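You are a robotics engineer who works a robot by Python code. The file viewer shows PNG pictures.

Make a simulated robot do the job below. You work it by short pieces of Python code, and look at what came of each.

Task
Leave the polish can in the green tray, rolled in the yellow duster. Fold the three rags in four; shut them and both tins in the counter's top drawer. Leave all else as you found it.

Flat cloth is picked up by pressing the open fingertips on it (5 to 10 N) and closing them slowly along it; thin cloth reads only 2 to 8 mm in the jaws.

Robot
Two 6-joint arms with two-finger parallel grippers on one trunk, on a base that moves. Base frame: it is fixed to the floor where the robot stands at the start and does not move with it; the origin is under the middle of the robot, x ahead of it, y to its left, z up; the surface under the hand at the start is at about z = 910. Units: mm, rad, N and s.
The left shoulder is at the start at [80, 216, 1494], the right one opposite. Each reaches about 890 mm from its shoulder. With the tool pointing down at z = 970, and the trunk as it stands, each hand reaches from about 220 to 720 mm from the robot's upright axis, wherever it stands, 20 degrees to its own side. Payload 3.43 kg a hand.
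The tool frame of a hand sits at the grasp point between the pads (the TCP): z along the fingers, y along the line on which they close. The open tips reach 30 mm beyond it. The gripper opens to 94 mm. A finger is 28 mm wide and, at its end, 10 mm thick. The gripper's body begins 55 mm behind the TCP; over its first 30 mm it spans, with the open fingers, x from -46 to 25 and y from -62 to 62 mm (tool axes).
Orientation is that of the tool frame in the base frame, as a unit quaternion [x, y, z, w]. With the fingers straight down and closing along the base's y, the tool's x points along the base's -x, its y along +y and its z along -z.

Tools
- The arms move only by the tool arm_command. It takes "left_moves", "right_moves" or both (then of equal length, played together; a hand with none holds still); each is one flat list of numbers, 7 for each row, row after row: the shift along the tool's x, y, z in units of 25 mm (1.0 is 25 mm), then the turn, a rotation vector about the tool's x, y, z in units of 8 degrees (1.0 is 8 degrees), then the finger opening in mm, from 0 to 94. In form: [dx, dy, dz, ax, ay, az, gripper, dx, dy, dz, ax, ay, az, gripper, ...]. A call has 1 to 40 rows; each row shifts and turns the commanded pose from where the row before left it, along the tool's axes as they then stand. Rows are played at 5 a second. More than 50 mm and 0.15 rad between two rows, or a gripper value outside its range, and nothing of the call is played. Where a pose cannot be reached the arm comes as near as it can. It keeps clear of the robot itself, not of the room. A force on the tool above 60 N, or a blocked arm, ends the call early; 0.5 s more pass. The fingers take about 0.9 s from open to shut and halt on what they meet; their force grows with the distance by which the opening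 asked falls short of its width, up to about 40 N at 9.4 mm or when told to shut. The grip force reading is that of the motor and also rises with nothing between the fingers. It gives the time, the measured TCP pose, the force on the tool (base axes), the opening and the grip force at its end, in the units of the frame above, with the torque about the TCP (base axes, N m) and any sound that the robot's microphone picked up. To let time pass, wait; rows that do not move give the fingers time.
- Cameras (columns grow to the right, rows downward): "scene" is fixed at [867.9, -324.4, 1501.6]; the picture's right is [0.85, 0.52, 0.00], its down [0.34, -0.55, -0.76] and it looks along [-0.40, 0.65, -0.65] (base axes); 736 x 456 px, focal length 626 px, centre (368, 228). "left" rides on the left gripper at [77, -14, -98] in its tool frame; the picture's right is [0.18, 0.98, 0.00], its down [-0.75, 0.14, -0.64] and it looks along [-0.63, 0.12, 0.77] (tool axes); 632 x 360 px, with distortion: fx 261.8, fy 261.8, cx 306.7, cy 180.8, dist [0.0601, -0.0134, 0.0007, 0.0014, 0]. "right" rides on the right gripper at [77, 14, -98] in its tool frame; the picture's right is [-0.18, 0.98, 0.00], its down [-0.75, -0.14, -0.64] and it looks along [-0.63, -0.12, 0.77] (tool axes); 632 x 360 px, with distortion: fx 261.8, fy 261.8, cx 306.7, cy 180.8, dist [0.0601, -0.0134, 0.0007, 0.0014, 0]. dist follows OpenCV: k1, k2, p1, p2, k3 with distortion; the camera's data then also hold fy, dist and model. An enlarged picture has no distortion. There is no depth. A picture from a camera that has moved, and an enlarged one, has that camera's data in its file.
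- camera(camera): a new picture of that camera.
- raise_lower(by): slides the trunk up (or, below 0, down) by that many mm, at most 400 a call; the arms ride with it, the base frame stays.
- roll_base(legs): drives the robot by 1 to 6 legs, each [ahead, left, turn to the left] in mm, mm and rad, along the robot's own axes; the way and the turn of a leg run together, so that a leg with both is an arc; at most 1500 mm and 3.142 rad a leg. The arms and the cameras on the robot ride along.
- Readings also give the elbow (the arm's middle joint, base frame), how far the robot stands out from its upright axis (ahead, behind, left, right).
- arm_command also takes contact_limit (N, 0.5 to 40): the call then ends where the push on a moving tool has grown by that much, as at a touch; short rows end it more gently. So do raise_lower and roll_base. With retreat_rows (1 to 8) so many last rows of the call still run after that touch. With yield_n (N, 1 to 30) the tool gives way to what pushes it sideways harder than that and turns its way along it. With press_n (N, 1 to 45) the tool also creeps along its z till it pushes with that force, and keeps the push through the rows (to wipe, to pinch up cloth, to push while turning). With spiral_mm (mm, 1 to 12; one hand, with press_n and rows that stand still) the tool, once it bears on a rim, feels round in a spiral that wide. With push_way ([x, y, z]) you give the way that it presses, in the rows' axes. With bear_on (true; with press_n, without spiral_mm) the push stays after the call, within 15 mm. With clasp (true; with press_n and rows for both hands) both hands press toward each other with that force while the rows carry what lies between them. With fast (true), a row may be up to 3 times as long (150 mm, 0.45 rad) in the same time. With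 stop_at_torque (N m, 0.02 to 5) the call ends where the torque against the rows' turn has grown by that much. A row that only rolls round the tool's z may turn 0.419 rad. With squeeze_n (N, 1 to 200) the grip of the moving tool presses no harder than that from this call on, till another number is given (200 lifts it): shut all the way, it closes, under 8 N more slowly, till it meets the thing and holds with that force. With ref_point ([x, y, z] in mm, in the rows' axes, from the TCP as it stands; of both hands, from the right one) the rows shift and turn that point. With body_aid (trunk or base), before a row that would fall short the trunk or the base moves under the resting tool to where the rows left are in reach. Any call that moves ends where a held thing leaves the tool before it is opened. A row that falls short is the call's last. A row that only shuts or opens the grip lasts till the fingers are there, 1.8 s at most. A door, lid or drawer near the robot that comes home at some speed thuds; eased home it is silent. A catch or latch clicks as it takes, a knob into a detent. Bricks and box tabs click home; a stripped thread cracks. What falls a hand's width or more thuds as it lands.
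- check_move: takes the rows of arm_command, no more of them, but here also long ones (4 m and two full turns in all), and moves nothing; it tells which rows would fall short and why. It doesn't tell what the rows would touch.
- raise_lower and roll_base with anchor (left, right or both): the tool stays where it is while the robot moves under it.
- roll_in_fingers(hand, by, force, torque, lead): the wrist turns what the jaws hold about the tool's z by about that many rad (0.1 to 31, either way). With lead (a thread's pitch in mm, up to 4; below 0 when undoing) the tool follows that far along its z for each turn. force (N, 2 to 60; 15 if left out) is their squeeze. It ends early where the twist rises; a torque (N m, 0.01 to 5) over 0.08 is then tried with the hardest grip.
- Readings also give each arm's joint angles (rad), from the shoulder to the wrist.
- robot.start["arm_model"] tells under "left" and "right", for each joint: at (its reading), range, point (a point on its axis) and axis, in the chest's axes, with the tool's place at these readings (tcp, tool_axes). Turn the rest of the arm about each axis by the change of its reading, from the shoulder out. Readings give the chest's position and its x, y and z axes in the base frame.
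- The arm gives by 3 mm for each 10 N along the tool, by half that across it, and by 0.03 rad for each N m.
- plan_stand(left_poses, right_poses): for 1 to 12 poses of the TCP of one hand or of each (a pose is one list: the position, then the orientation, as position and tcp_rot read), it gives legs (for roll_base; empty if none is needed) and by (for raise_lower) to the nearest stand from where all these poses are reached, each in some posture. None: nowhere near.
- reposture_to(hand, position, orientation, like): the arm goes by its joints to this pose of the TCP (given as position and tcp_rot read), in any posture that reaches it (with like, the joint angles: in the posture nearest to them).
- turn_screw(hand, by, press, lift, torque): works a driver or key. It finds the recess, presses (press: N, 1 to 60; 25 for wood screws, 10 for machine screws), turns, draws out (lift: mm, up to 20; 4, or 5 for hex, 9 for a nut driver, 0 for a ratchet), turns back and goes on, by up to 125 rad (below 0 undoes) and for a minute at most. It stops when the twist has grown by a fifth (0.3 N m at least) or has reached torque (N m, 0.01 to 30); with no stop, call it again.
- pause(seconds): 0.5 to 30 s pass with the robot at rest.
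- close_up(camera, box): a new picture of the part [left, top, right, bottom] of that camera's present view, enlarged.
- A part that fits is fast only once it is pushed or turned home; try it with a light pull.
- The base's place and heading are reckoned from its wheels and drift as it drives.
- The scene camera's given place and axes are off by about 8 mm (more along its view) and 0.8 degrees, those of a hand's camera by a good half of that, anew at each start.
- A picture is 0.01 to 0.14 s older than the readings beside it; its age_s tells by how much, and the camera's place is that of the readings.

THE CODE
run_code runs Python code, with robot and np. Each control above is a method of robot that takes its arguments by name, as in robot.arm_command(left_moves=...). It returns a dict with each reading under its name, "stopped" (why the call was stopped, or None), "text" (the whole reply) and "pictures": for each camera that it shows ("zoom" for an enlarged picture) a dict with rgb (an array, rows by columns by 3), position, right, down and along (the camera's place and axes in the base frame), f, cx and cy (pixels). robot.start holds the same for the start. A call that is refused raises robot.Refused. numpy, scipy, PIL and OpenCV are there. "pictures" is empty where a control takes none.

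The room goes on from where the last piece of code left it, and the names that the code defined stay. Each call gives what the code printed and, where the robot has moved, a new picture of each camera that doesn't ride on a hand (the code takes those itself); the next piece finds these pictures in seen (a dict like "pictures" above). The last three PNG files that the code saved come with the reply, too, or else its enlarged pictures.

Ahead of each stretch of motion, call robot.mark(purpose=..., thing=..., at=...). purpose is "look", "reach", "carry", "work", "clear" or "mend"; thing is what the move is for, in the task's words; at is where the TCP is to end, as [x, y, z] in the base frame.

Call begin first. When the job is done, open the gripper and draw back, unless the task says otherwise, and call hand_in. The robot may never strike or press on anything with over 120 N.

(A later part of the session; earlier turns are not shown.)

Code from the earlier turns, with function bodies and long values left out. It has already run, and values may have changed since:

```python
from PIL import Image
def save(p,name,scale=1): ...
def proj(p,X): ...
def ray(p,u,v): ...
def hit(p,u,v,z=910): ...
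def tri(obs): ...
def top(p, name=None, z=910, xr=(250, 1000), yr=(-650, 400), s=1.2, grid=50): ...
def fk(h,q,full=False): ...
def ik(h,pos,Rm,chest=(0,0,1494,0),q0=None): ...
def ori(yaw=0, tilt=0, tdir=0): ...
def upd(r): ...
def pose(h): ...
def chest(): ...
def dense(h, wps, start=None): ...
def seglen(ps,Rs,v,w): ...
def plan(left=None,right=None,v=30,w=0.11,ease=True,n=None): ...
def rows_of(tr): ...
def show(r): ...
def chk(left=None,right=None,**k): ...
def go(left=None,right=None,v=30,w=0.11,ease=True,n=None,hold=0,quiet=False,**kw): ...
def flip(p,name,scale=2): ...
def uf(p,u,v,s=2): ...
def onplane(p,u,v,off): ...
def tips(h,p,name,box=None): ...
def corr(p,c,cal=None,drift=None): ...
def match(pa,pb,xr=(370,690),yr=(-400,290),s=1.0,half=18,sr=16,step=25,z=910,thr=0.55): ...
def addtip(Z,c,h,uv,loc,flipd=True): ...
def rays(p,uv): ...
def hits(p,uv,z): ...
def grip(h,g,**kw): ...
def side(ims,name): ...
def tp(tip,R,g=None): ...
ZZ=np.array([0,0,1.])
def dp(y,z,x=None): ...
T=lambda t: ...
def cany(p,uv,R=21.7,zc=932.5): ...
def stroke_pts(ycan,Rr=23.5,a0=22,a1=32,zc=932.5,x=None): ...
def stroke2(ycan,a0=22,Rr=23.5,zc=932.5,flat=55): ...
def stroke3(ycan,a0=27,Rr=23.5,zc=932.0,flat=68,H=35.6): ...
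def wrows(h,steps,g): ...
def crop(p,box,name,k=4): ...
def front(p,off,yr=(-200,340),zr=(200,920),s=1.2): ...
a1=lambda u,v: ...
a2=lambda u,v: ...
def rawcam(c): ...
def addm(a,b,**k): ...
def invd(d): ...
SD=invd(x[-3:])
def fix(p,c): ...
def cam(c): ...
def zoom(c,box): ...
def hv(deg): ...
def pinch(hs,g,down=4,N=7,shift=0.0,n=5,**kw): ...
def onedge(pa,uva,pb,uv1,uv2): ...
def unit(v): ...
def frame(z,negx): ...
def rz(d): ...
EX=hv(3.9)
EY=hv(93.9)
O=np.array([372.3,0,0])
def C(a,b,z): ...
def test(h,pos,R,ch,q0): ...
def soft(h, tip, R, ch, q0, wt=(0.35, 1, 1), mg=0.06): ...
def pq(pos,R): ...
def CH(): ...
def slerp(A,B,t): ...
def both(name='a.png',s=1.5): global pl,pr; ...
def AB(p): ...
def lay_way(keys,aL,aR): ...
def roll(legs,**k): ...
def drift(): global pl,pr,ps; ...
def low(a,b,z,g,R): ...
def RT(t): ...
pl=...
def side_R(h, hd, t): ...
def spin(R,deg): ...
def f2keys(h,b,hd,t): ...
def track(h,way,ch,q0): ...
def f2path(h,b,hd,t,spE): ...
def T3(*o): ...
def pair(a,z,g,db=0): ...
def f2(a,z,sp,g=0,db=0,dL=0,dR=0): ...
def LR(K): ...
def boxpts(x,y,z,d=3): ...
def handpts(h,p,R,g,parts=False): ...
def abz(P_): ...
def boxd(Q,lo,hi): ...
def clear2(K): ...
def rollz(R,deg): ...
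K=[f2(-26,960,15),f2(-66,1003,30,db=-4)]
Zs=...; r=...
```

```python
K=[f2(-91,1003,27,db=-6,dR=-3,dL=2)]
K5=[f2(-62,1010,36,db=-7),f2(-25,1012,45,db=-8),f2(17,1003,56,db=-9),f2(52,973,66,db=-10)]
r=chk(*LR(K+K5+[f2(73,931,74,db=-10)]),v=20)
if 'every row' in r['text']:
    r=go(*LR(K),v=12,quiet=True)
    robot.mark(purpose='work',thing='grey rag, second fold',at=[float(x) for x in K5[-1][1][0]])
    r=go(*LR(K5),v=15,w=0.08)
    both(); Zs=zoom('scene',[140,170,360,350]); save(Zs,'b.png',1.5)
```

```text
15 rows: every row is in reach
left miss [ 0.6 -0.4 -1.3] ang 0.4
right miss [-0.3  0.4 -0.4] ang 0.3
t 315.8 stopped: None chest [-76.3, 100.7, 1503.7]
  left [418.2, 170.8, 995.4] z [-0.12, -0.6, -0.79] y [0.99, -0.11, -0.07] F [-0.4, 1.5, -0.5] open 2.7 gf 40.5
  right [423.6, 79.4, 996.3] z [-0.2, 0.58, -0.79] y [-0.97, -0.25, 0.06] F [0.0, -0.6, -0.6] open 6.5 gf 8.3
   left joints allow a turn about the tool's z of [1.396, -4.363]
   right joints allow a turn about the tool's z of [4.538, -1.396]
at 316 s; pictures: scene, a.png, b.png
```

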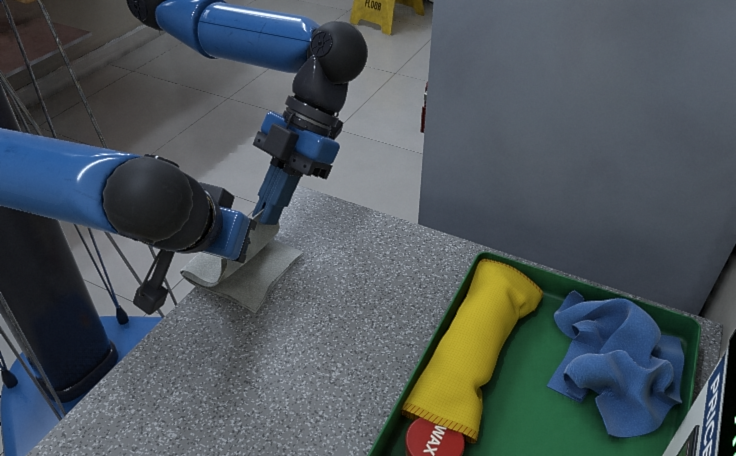

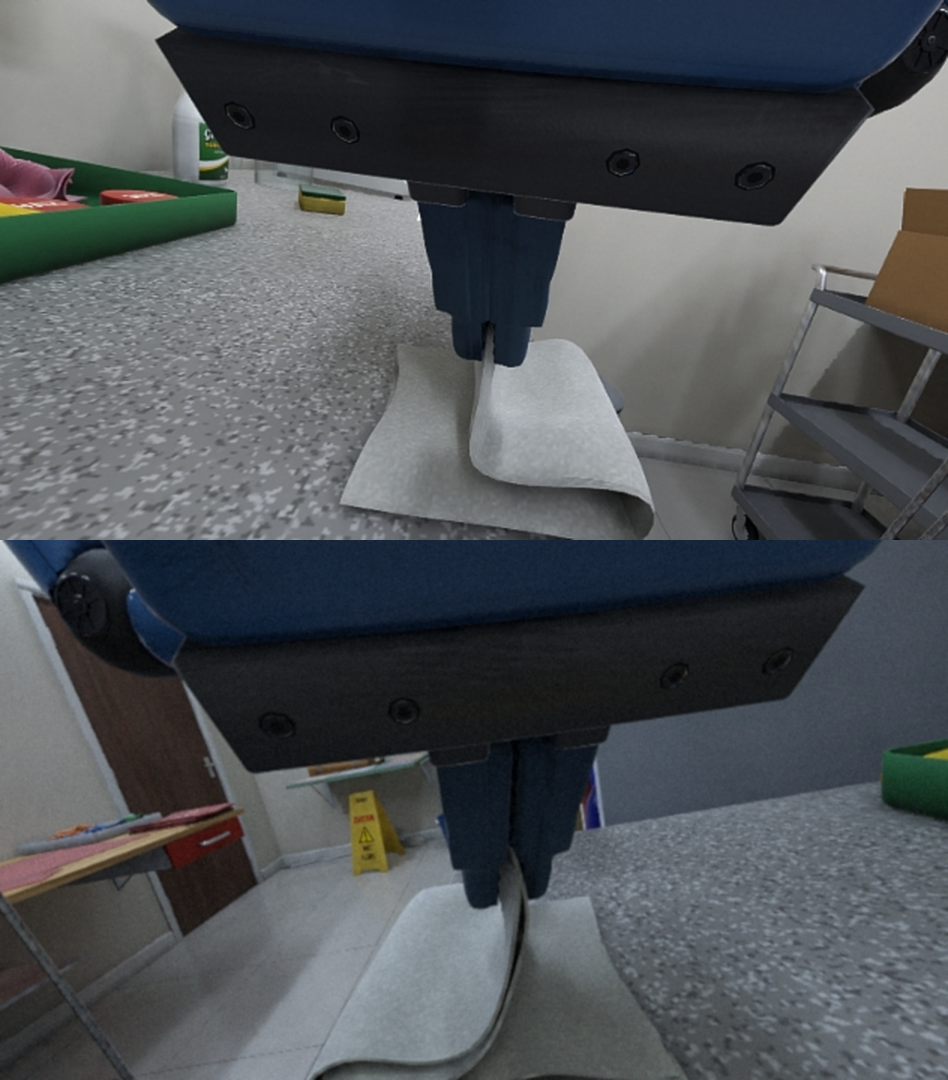

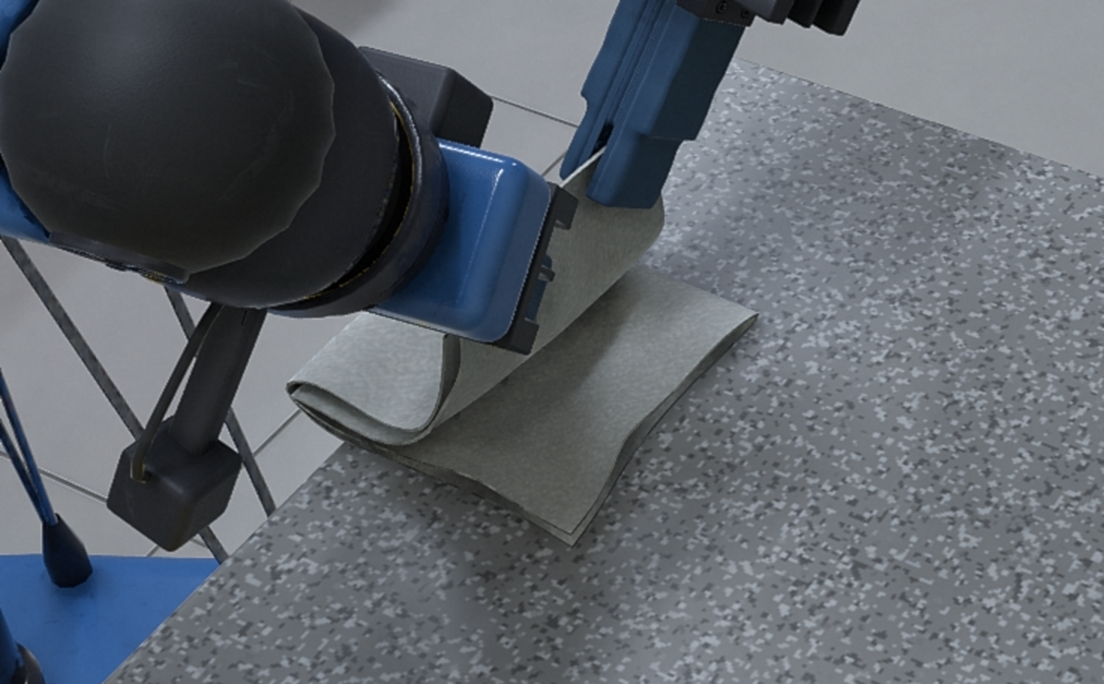

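```python
fa=[AB(hit(Zs,uv[0]/1.5,uv[1]/1.5,912.5)) for uv in [(572,546),(758,314)]]; print(fa)
print(AB(hit(*uf(pl,341,505,1.5),913)),AB(hit(*uf(pl,398,344,1.5),913)))
am=(fa[0][0]+fa[1][0])/2; db=(fa[0][1]+fa[1][1])/2-126
K=[f2(am-33,952,72,db=db),f2(am-23,932,76,db=db,dR=(fa[0][0]-am)*0.5,dL=(fa[1][0]-am)*0.5)]
clear2(K); r=chk(*LR(K))
if 'every row' in r['text']:
    r=go(*LR(K),v=9,w=0.06)
    both(); Zs=zoom('scene',[140,170,360,350]); save(Zs,'b.png',1.5)
```

```text
[array([101. ,  50.3, 912.5]), array([ 96. , 172.8, 912.5])]
[ 94.  176.2 913. ] [ 98.6  55.8 913. ]
hands 31 slab 31.7 over top 32
hands 31 slab 11.0 over top 11
4 rows: every row is in reach
left miss [-0.4  0.8  0.8] ang 0.2
right miss [0.3 0.  0.3] ang 0.2
t 318.3 stopped: None chest [-76.3, 100.6, 1503.7]
  left [443.8, 169.4, 955.3] z [-0.26, -0.61, -0.75] y [0.96, -0.11, -0.24] F [-0.2, -0.4, 0.7] open 2.7 gf 40.2
  right [453.2, 76.5, 954.8] z [-0.33, 0.57, -0.75] y [-0.94, -0.24, 0.23] F [0.5, 1.4, 0.0] open 6.5 gf 8.4
   left joints allow a turn about the tool's z of [1.396, -4.538]
   right joints allow a turn about the tool's z of [4.538, -1.222]
at 318 s; pictures: scene, a.png, b.png
```

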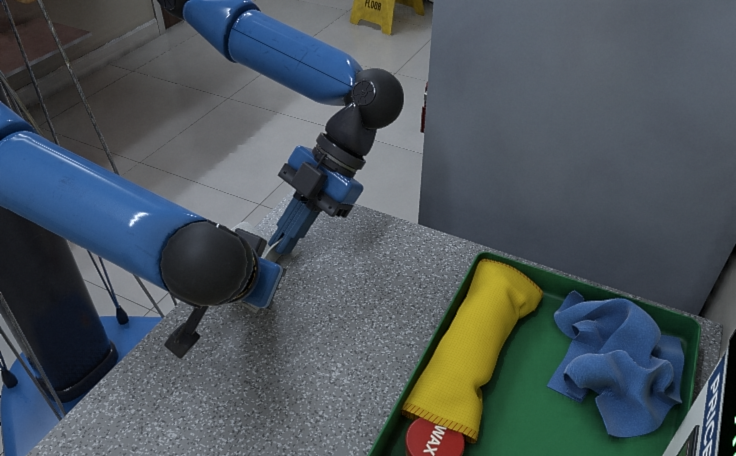

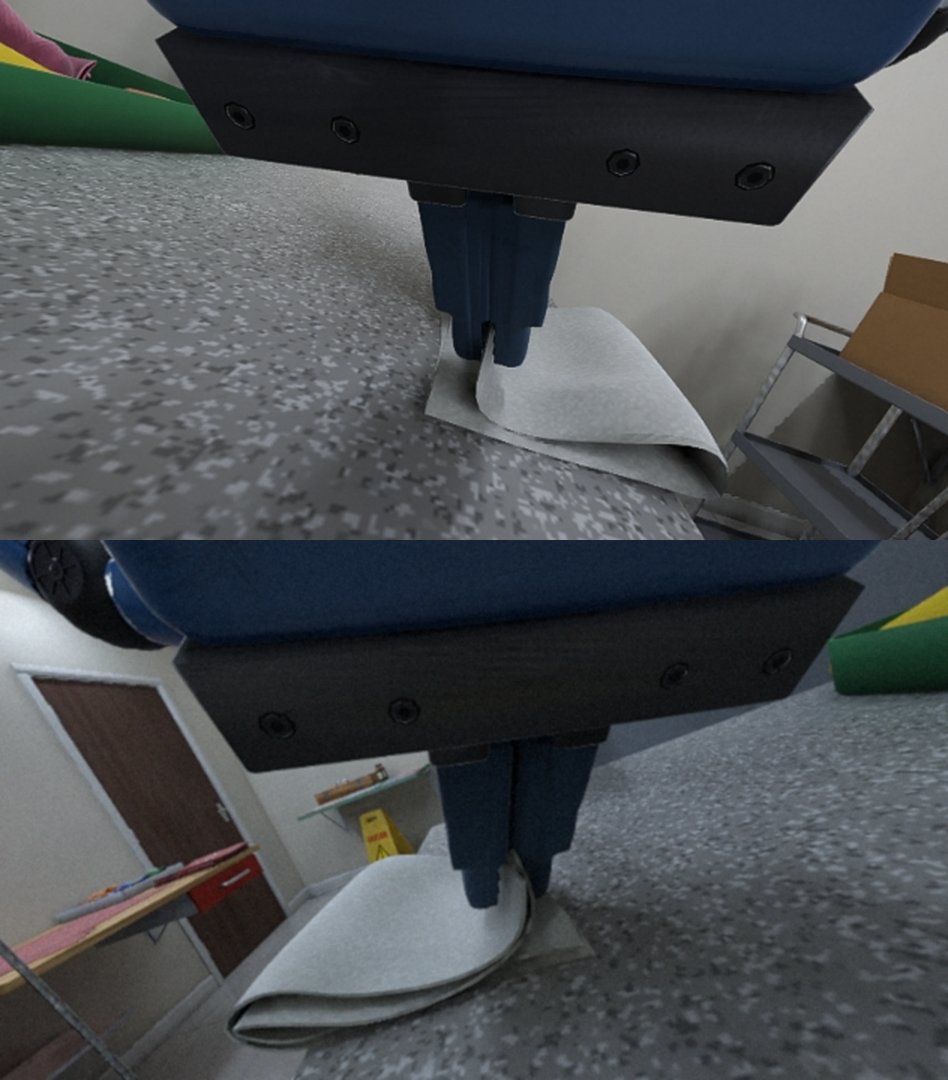

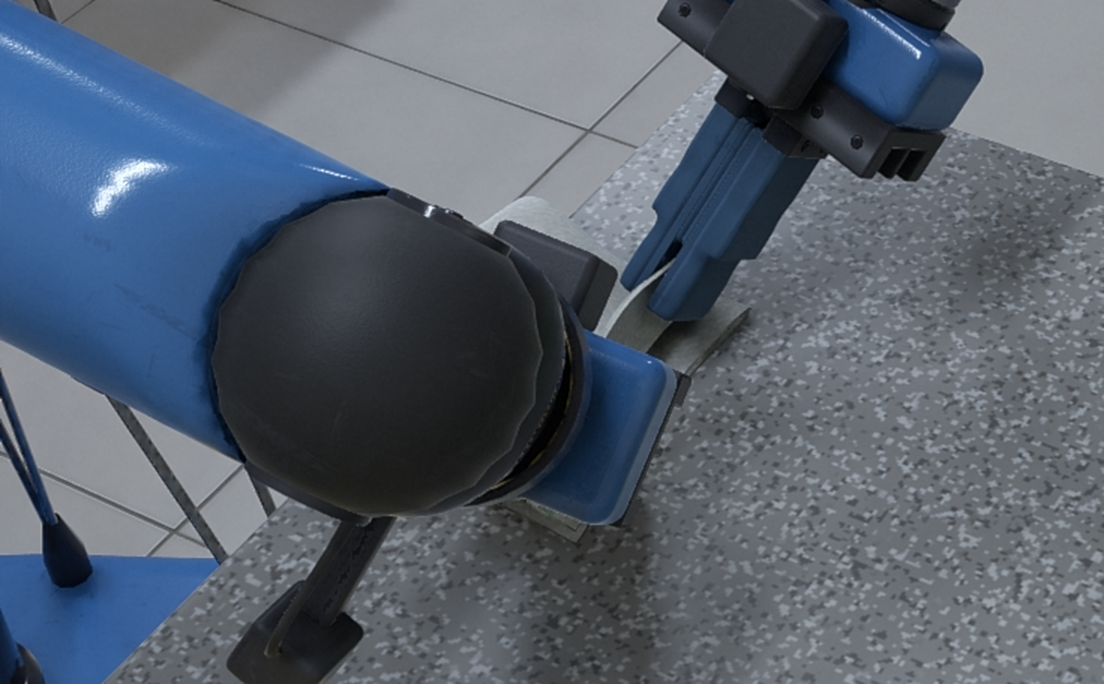

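```python
pL,RL=pose('left'); pR,RR=pose('right')
def both_rel(da,dbo,dz,g): return (pL+da*EX+dbo*EY+dz*ZZ,RL,g),(pR+da*EX-dbo*EY+dz*ZZ,RR,g)
K=[both_rel(3,0,2,34),both_rel(18,4,6,40),both_rel(30,22,30,40)]
K2_=[(tp(C(120,215,1010),ori(-60,20,-40),40),tp(C(130,-20,1010),ori(70,20,50),40))]
r=chk(*LR(K+K2_))
robot.mark(purpose='clear',thing='grey rag',at=[float(x) for x in K2_[-1][1][0]])
r=go(*LR(K[:1]),n=3,ease=False,quiet=True)
r=go(*LR(K[1:]+K2_),v=16)
both(); Zs=zoom('scene',[140,170,360,350]); save(Zs,'b.png',1.5)
```

```text
11 rows: every row is in reach
left miss [ 0.1 -1.   0.8] ang 0.4
right miss [-0.5 -0.2 -0.1] ang 0.2
t 322.0 stopped: None chest [-76.6, 100.5, 1503.7]
  left [469.6, 228.3, 1039.0] z [0.26, -0.22, -0.94] y [0.85, 0.51, 0.12] F [1.7, 0.8, -0.7] open 39.8 gf 0.1
  right [496.3, -19.2, 1038.1] z [0.22, 0.26, -0.94] y [-0.93, 0.36, -0.12] F [1.5, -0.7, -1.8] open 40.5 gf 0.1
   left joints allow a turn about the tool's z of [2.094, -3.84]
   right joints allow a turn about the tool's z of [4.014, -1.92]
at 322 s; pictures: scene, a.png, b.png
```

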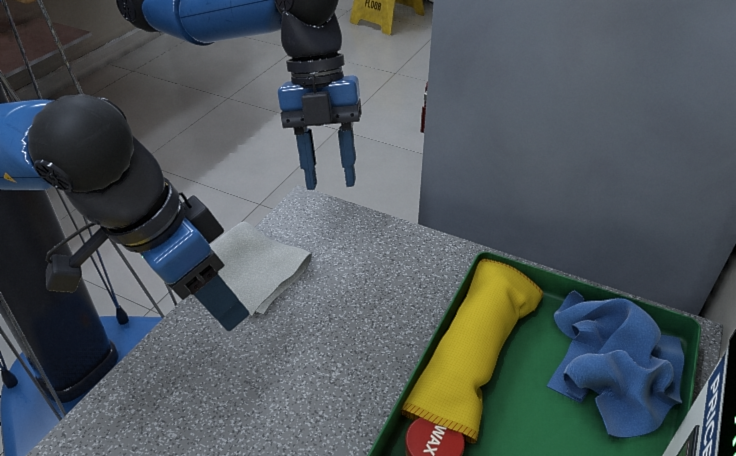

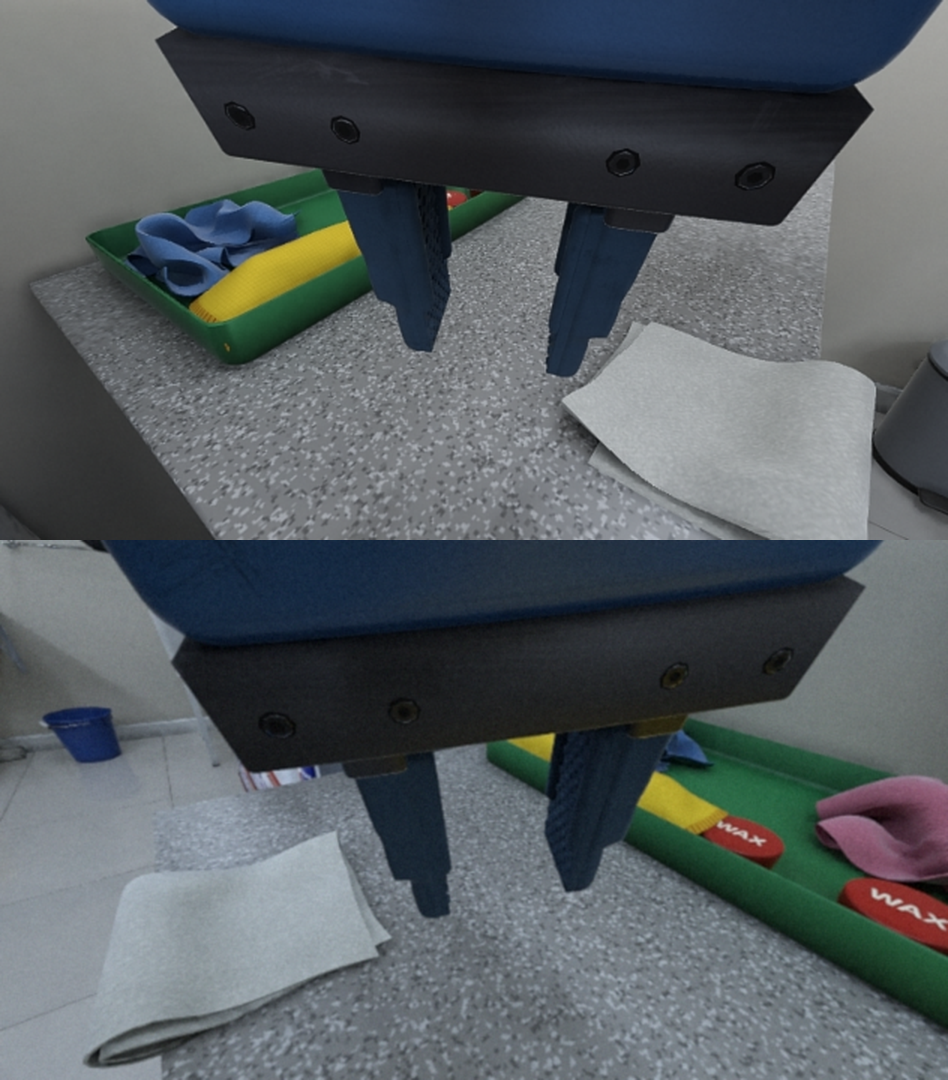

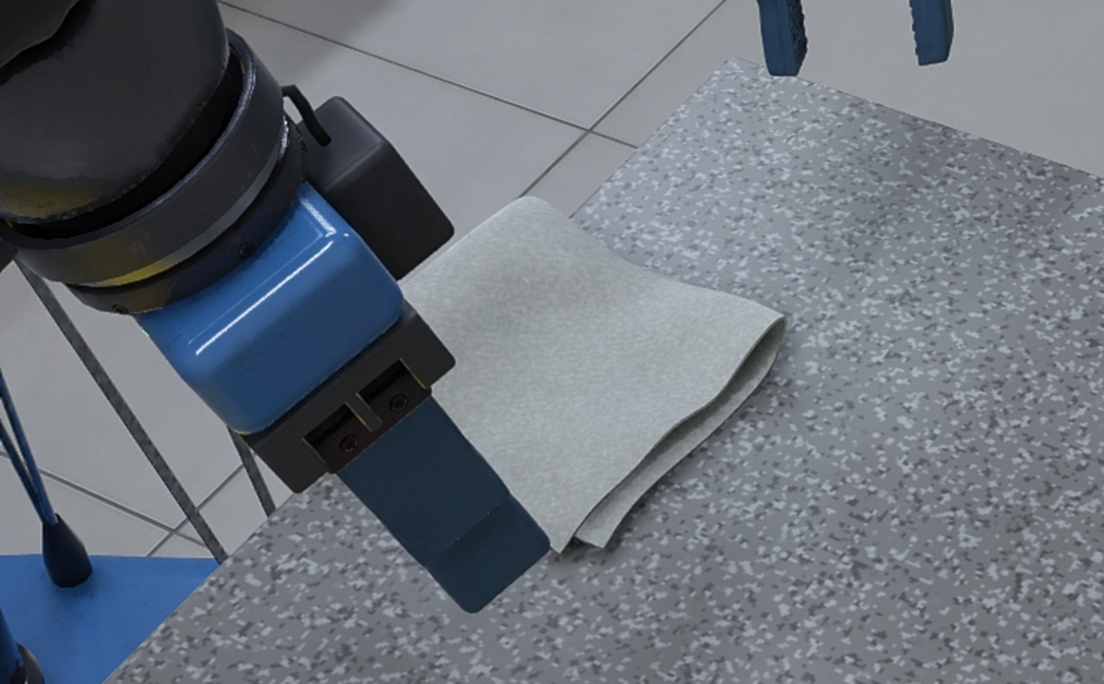

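```python
Zs=zoom('scene',[530,280,710,445]); save(Zs,'a.png',1.7)
Zl=zoom('left',[420,150,570,240]); flip(Zl,'b.png')
ps=cam('scene'); top(ps,'c.png',z=922,xr=(740,980),yr=(80,320),s=3.5,grid=50)
```

```text
at 322 s; pictures: a.png, b.png, c.png
```

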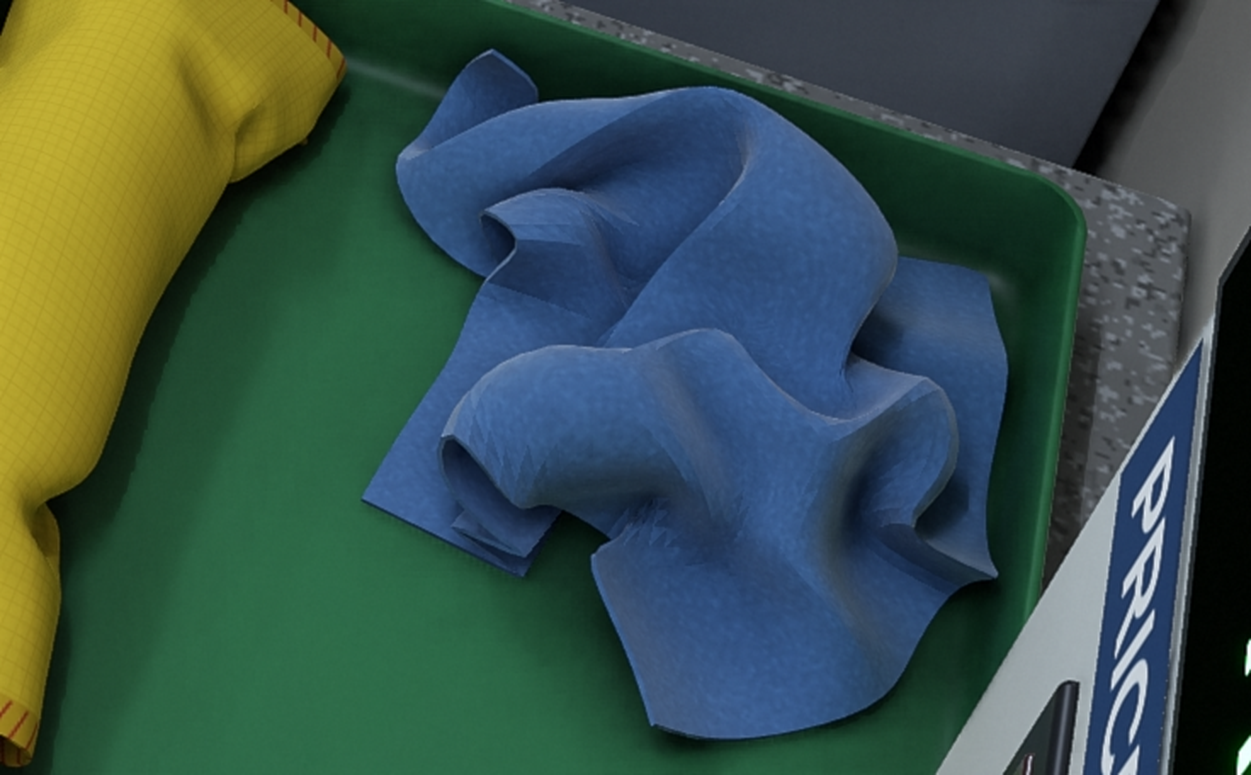

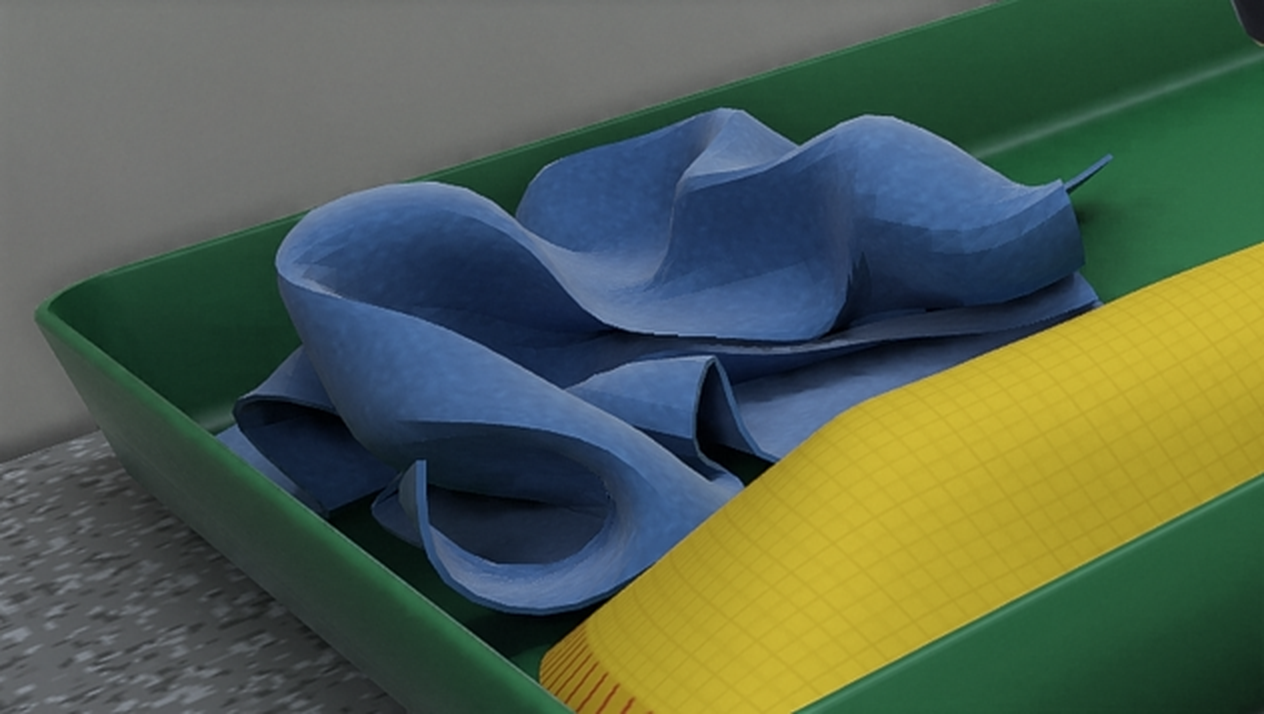

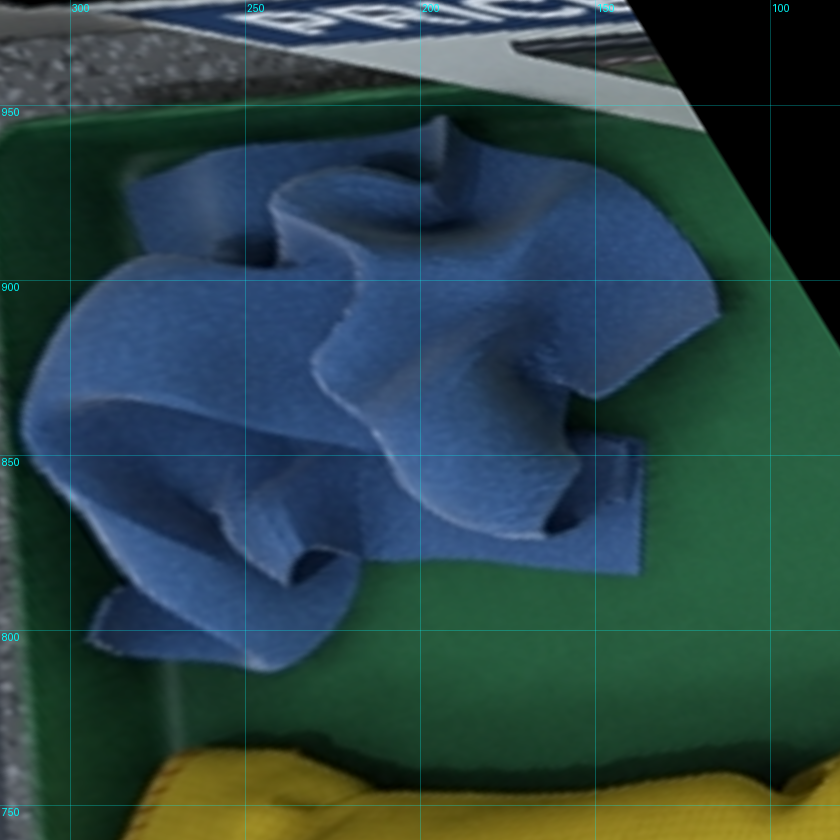

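```python
def T3w(*o):
    r=tri(list(o)); return np.round(r[0],1).tolist(),np.round(r[1],1).tolist()
s=1.7
print('c1',T3w((Zs,492/s,50/s),uf(Zl,420,461)))
print('c4',T3w((Zs,652/s,724/s),uf(Zl,1110,157)))
print('arch',T3w((Zs,482/s,212/s),uf(Zl,712,358)))
print('loop',T3w((Zs,443/s,437/s),uf(Zl,1062,182)))
def epi(pa,uva,pb,ts,flipb=True,sb=2):
    d=ray(pa,*uva); o=pa['position']
    for z in ts:
        q=o+d*((z-o[2])/d[2]); uv=proj(pb,q)[0]
        print('  ',q.round(1),((np.array(pb['rgb'].shape[1::-1])-uv)*2 if flipb else uv*sb).round())
for uv in [(455,85),(430,125),(538,95),(400,162),(480,125)]:
    print(uv); epi(Zs,(uv[0]/s,uv[1]/s),Zl,(940,932,924,917))
print('rim',[hit(Zs,u/s,v/s,945).round(1).tolist() for u,v in [(510,3),(750,85)]],[hit(*uf(Zl,*uv),945).round(1).tolist() for uv in [(400,570),(550,700)]])
print('floor edge',[hit(Zs,u/s,v/s,916).round(1).tolist() for u,v in [(360,70),(430,92)]])
```

```text
c1 ([800.0, 267.7, 947.8], [0.1, 0.1])
c4 ([889.9, 111.5, 926.1], [0.1, 0.1])
arch ([814.5, 220.2, 941.3], [0.9, 0.9])
loop ([828.4, 146.0, 946.1], [1.2, 1.2])
(455, 85)
   [794.8 258.5 940. ] [516. 488.]
   [793.9 266.6 932. ] [483. 553.]
   [793.  274.6 924. ] [450. 618.]
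   [792.2 281.7 917. ] [421. 675.]
(430, 125)
   [793.8 241.6 940. ] [631. 449.]
   [792.8 249.5 932. ] [601. 510.]
   [791.9 257.3 924. ] [571. 572.]
   [791.1 264.1 917. ] [544. 627.]
(538, 95)
   [814.2 266.4 940. ] [426. 472.]
   [813.6 274.5 932. ] [392. 535.]
   [813.  282.7 924. ] [357. 599.]
   [812.4 289.8 917. ] [327. 654.]
(400, 162)
   [791.4 225.5 940. ] [738. 415.]
   [790.4 233.1 932. ] [711. 474.]
   [789.4 240.7 924. ] [683. 534.]
   [788.6 247.3 917. ] [659. 587.]
(480, 125)
   [804.7 248.4 940. ] [565. 446.]
   [803.9 256.3 932. ] [534. 507.]
   [803.1 264.2 924. ] [503. 569.]
   [802.5 271.1 917. ] [475. 623.]
rim [[798.4, 289.7, 945.0], [860.1, 293.3, 945.0]] [[769.4, 279.2, 945.0], [712.2, 276.1, 945.0]]
floor edge [[768.3, 274.5, 916.0], [787.1, 276.6, 916.0]]
at 322 s; pictures: none, as the robot has not moved
```

```python
def poly_match(pa,uva,pb,pts):
    out=[]
    for u1,u2 in zip(pts[:-1],pts[1:]):
        q=onedge(pa,uva,pb,u1,u2); w=proj(pb,q)[0]; u1=np.array(u1);u2=np.array(u2); t=(w-u1)@(u2-u1)/((u2-u1)@(u2-u1))
        if -0.05<=t<=1.05: out.append(q.round(1).tolist())
    return out
arch=[uf(Zl,*uv)[1:] for uv in [(380,470),(405,432),(450,421),(520,425),(570,438),(603,465),(614,505),(598,545)]]
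for uv in [(415,153),(450,135),(490,117),(540,103),(600,98)]: print(uv,poly_match(Zs,(uv[0]/s,uv[1]/s),Zl,arch))
```

```text
(415, 153) []
(450, 135) [[798.7, 245.8, 935.1]]
(490, 117) [[806.3, 249.7, 942.7]]
(540, 103) [[815.9, 258.3, 945.5]]
(600, 98) []
at 322 s; pictures: none, as the robot has not moved
```

```python
robot.mark(purpose='reach',thing='blue rag, standing corner',at=[775,267,1000])
r=roll([[180,-55,0]])
Rb=ori(0,20,0)
W=[tp((720,225,1005),ori(-28,20,-20),24),tp((781,266.5,975),Rb,12)]
r=chk(W+[tp((796,266,928),Rb,12),tp((830,225,1300),ori(0,55,0),0)])
if 'every row' in r['text']:
    r=go(W,v=22)
    d_=drift(); Zl=zoom('left',[230,30,390,170]); flip(Zl,'a.png'); Zs=zoom('scene',[520,240,660,370]); save(Zs,'b.png',1.5)
```

```text
roll stopped: stopped in leg 1: the robot was blocked (base on something outside, ahead, 0.27 m up); the commanded pose is now the measured one
t 330.9 stopped: None chest [89.3, 50.8, 1503.7]
  left [636.0, 179.8, 1039.5] z [0.26, -0.22, -0.94] y [0.85, 0.51, 0.11] F [0.4, 0.5, -0.9] open 39.8 gf 0.0
  right [662.9, -68.6, 1039.0] z [0.22, 0.26, -0.94] y [-0.93, 0.36, -0.12] F [1.1, -0.9, -1.4] open 40.5 gf 0.1
   left_mean force [0.65, 0.5, -0.01]
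   right_mean force [0.72, -1.36, -1.49]
   stops so far 1
25 rows: every row is in reach
left miss [ 0.3  0.4 -0.4] ang 0.3
t 333.7 stopped: None chest [90.8, 50.6, 1503.7]
  left [771.0, 266.9, 1002.8] z [0.34, -0.0, -0.94] y [-0.0, 1.0, -0.0] F [1.3, 0.2, 0.3] open 12.1 gf 0.1
  right [664.0, -68.7, 1038.4] z [0.22, 0.26, -0.94] y [-0.93, 0.36, -0.12] F [-1.0, -0.9, -1.1] open 40.5 gf 0.0
   left joints allow a turn about the tool's z of [2.967, -2.967]
   stops so far 1
right 47 [-0.61  3.08  0.  ] [0.2  0.21 0.  ]
at 334 s; pictures: scene, a.png, b.png
```

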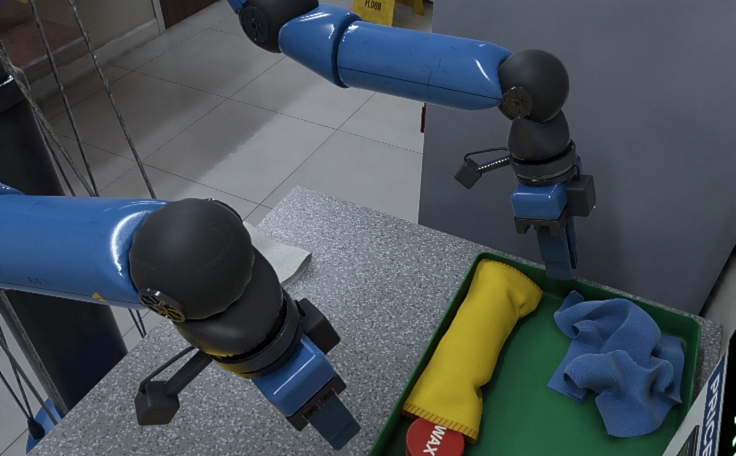

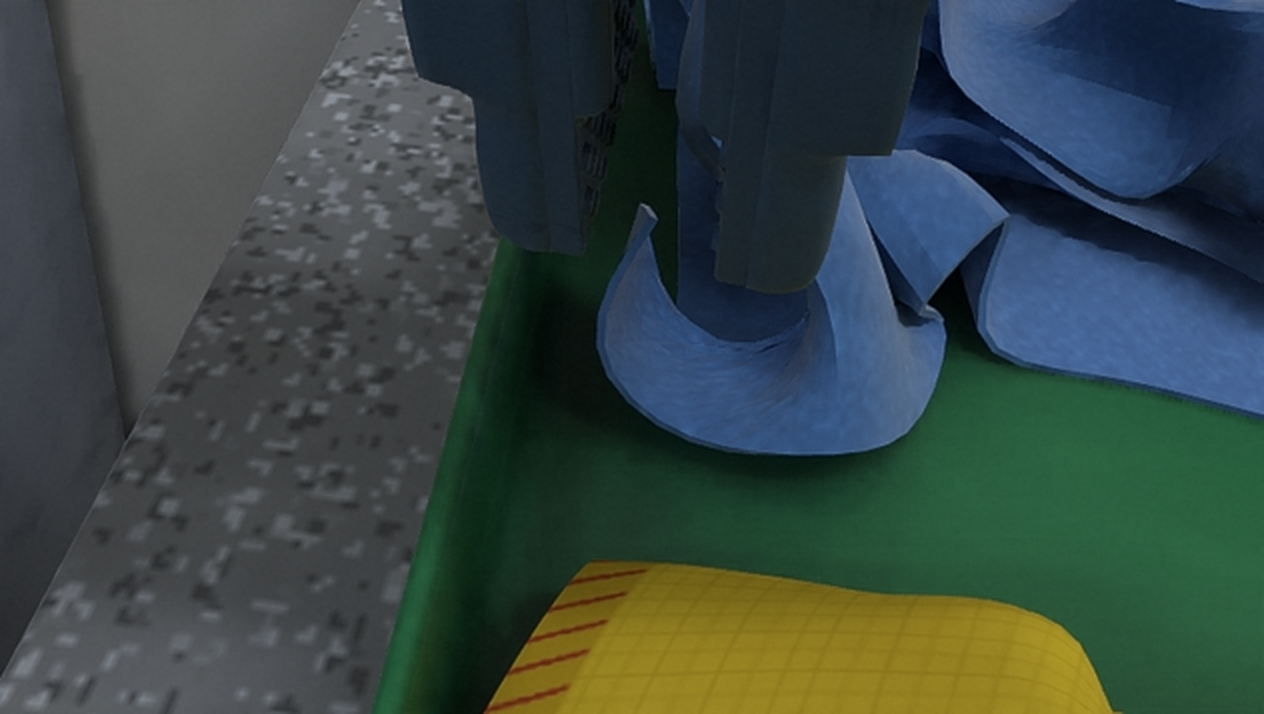

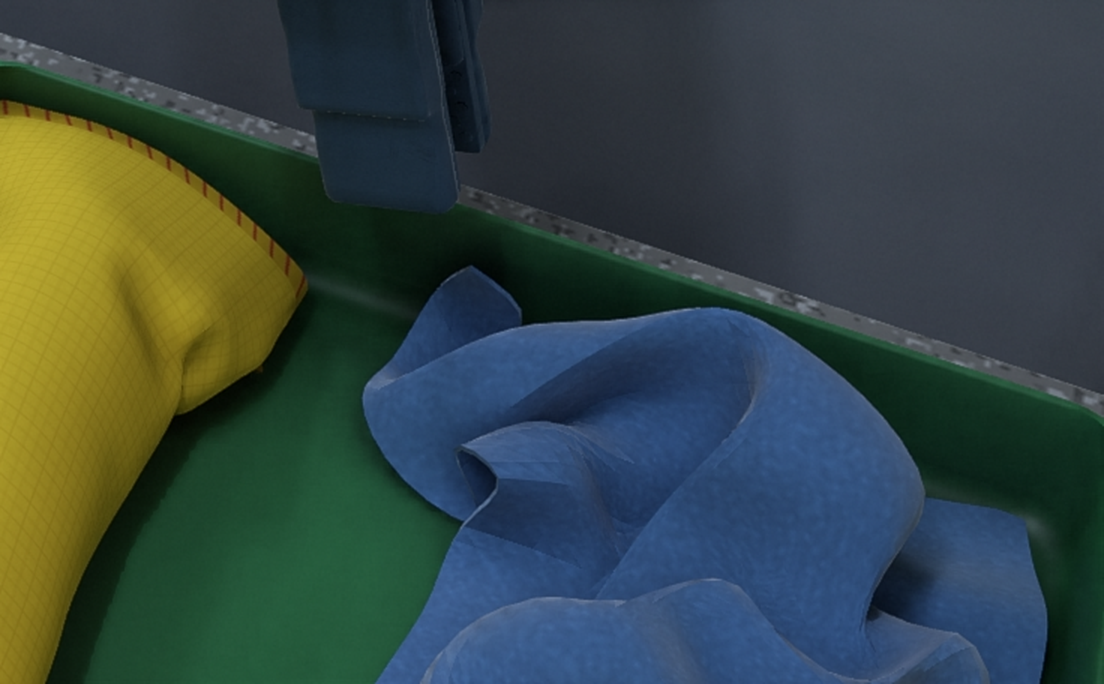

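```python
def redrift(d):
    global SD,O
    SD=SD+np.array([d[0],d[1],0]); O=O+np.array([d[0],d[1],0]); print('SD',SD,'O',O)
redrift(d_); drift()
Zs=zoom('scene',[520,240,660,370])
print('c1',T3w((Zs,471/1.5,266/1.5),uf(Zl,643,207)))
for uv in [(600,330),(630,395)]:
    print(uv,poly_match(Zl,uf(Zl,*uv)[1:],Zs,[(u/1.5,v/1.5) for u,v in [(471,266),(440,290),(415,330),(385,365),(366,385)]]))
for z in (945,949): print('rim',z,[hit(*uf(Zl,*uv),z).round(1).tolist() for uv in [(497,245),(440,450),(378,700)]],[hit(Zs,u/1.5,v/1.5,z).round(1).tolist() for u,v in [(470,203),(700,283)]])
print('rim inner',[hit(*uf(Zl,*uv),947).round(1).tolist() for uv in [(520,250),(462,450),(400,700)]])
```

```text
SD [-1.35  3.76  1.49] O [371.69   3.08   0.  ]
right 44 [ 0.02 -0.03  0.  ] [0.15 0.19 0.  ]
c1 ([800.0, 271.2, 948.6], [0.9, 0.9])
(600, 330) [[793.9, 275.3, 932.3], [794.0, 275.3, 932.2]]
(630, 395) [[792.1, 270.2, 923.1]]
rim 945 [[793.0, 289.4, 945.0], [760.7, 286.9, 945.0], [733.1, 284.0, 945.0]] [[792.7, 293.8, 945.0], [846.1, 296.4, 945.0]]
rim 949 [[788.9, 288.4, 949.0], [757.7, 285.8, 949.0], [730.9, 283.0, 949.0]] [[793.2, 289.5, 949.0], [846.2, 292.1, 949.0]]
rim inner [[790.8, 285.8, 947.0], [759.7, 284.1, 947.0], [732.4, 281.6, 947.0]]
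at 334 s; pictures: 522_zoom.png
```

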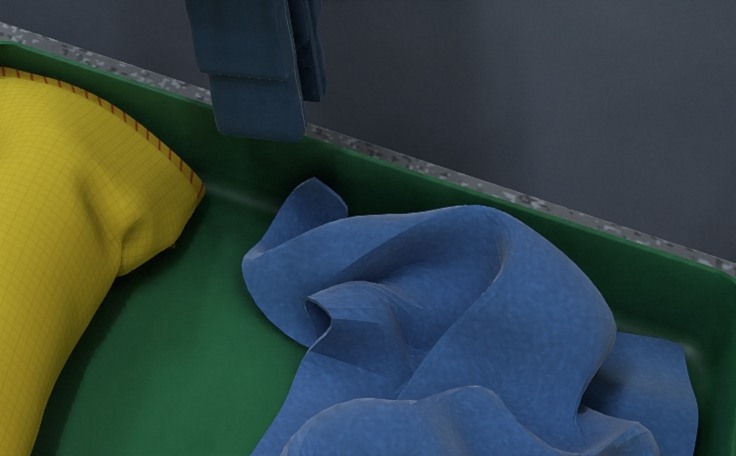

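```python
W=[tp((788,268.2,953),Rb,9),tp((794,266.5,933),Rb,9)]
r=go(W,n=7,contact_limit=8)
Zl=zoom('left',[230,30,390,170]); flip(Zl,'a.png'); Zs=zoom('scene',[520,240,660,370]); save(Zs,'b.png',1.5)
```

```text
left miss [-0.1 -0.9  0.3] ang 0.5
t 336.7 stopped: None chest [91.0, 50.6, 1503.7]
  left [783.6, 265.6, 961.5] z [0.34, 0.01, -0.94] y [-0.0, 1.0, 0.01] F [0.8, 1.1, 1.0] open 8.7 gf 0.0
  right [664.2, -68.8, 1038.3] z [0.22, 0.26, -0.94] y [-0.93, 0.36, -0.12] F [-1.0, -0.9, -1.2] open 40.5 gf 0.0
   left joints allow a turn about the tool's z of [2.967, -2.967]
   stops so far 1
at 337 s; pictures: scene, a.png, b.png
```

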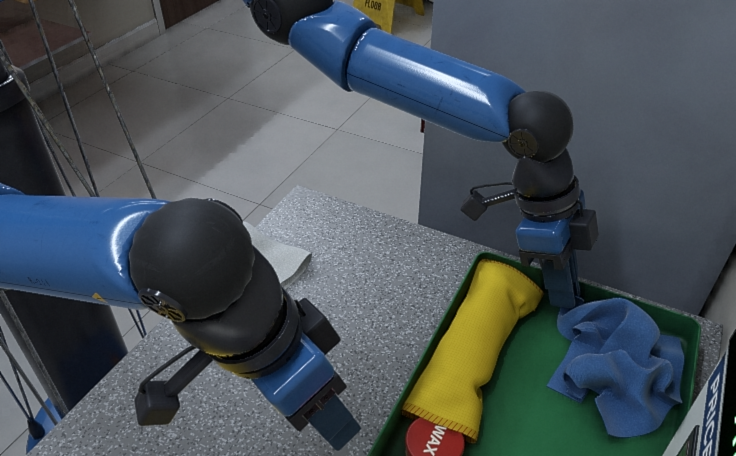

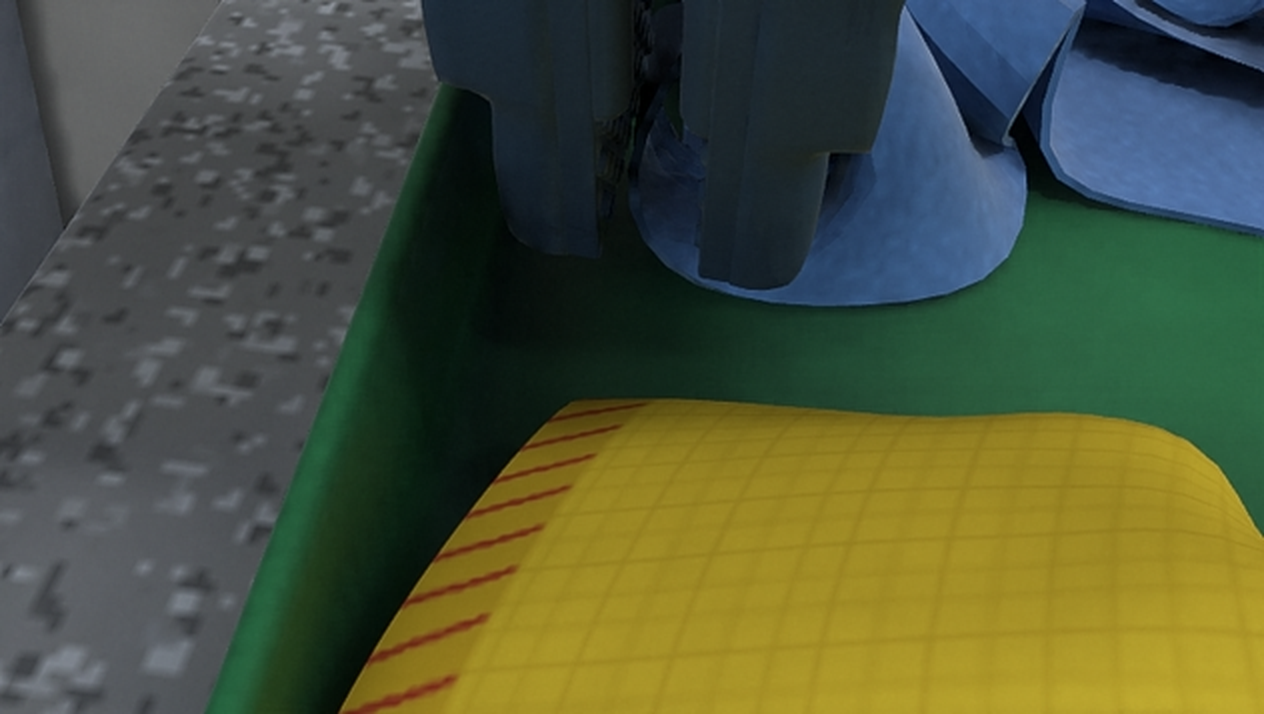

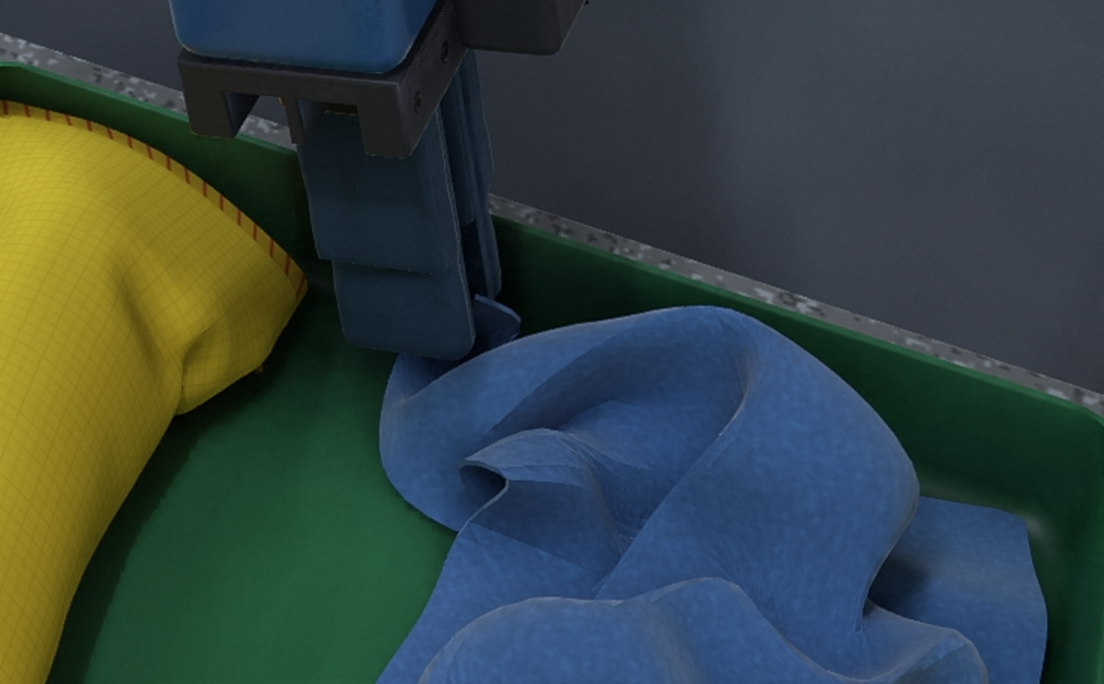

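```python
Zl=zoom('left',[280,95,340,155]); im=Image.fromarray((255*(Zl['rgb'][::-1,::-1]/255.)**0.6).astype(np.uint8)).resize((1264,714),Image.LANCZOS); im.save('a.png')
Zs=zoom('scene',[550,285,610,330]); im=Image.fromarray((255*(Zs['rgb']/255.)**0.6).astype(np.uint8)); im=im.resize((im.width*3//2,im.height*3//2),Image.LANCZOS); im.save('b.png')
```

```text
at 337 s; pictures: a.png, b.png
```

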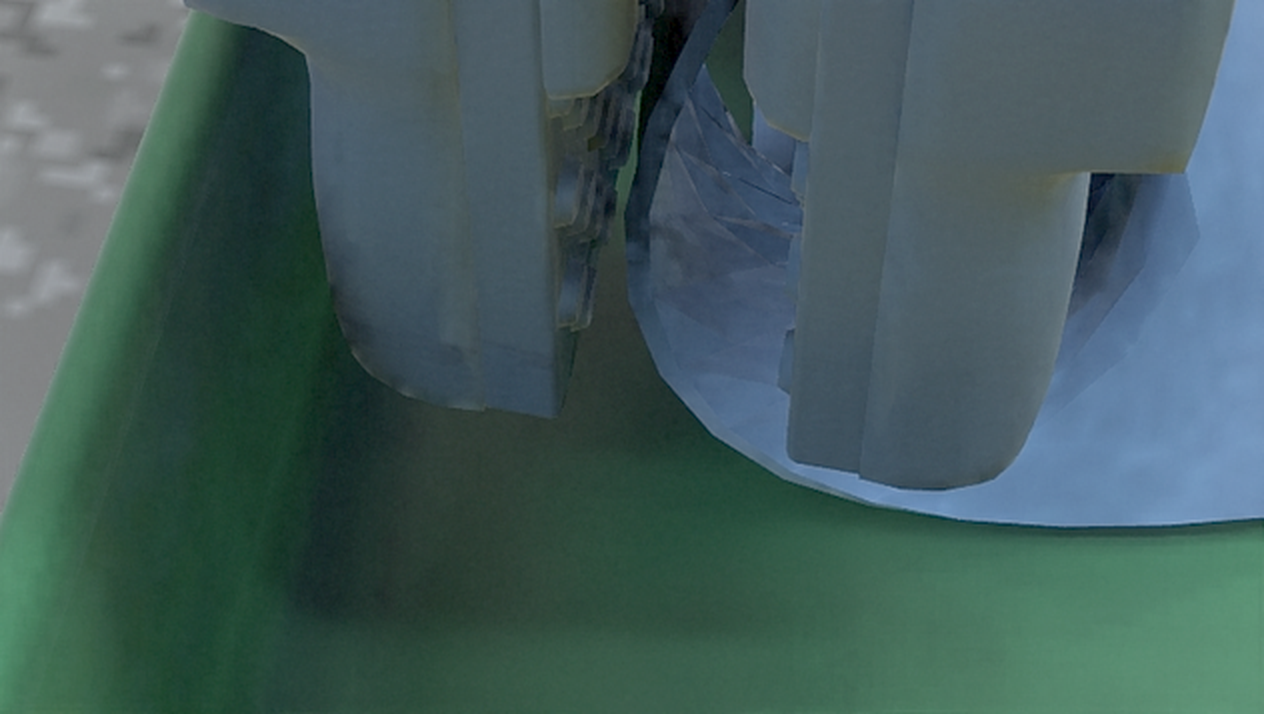

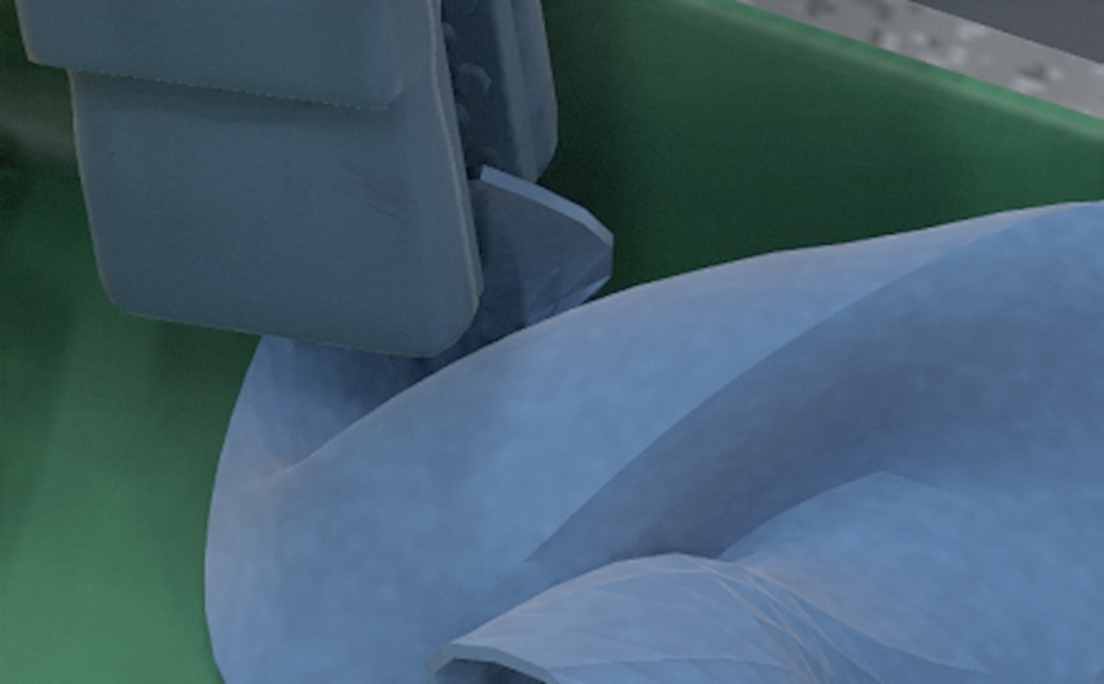

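```python
pL,RL=pose('left')
def intool(h,q): p,R=pose(h); return (R.T@(np.array(q)-p)).round(1)
q=onedge(Zs,(484/1.5,170/1.5),Zl,uf(Zl,700,50)[1:],uf(Zl,730,2)[1:]); print(q,intool('left',q))
r=go([(pL+np.array([9,0.3,-1.5]),RL,9)],n=3,ease=False,quiet=True)
Zs2=zoom('scene',[550,285,610,330]); save(Zs2,'a.png',1.2)
```

```text
[803.4  262.11 948.14] [-14.1  -3.6  19.2]
at 338 s; pictures: scene, a.png
```

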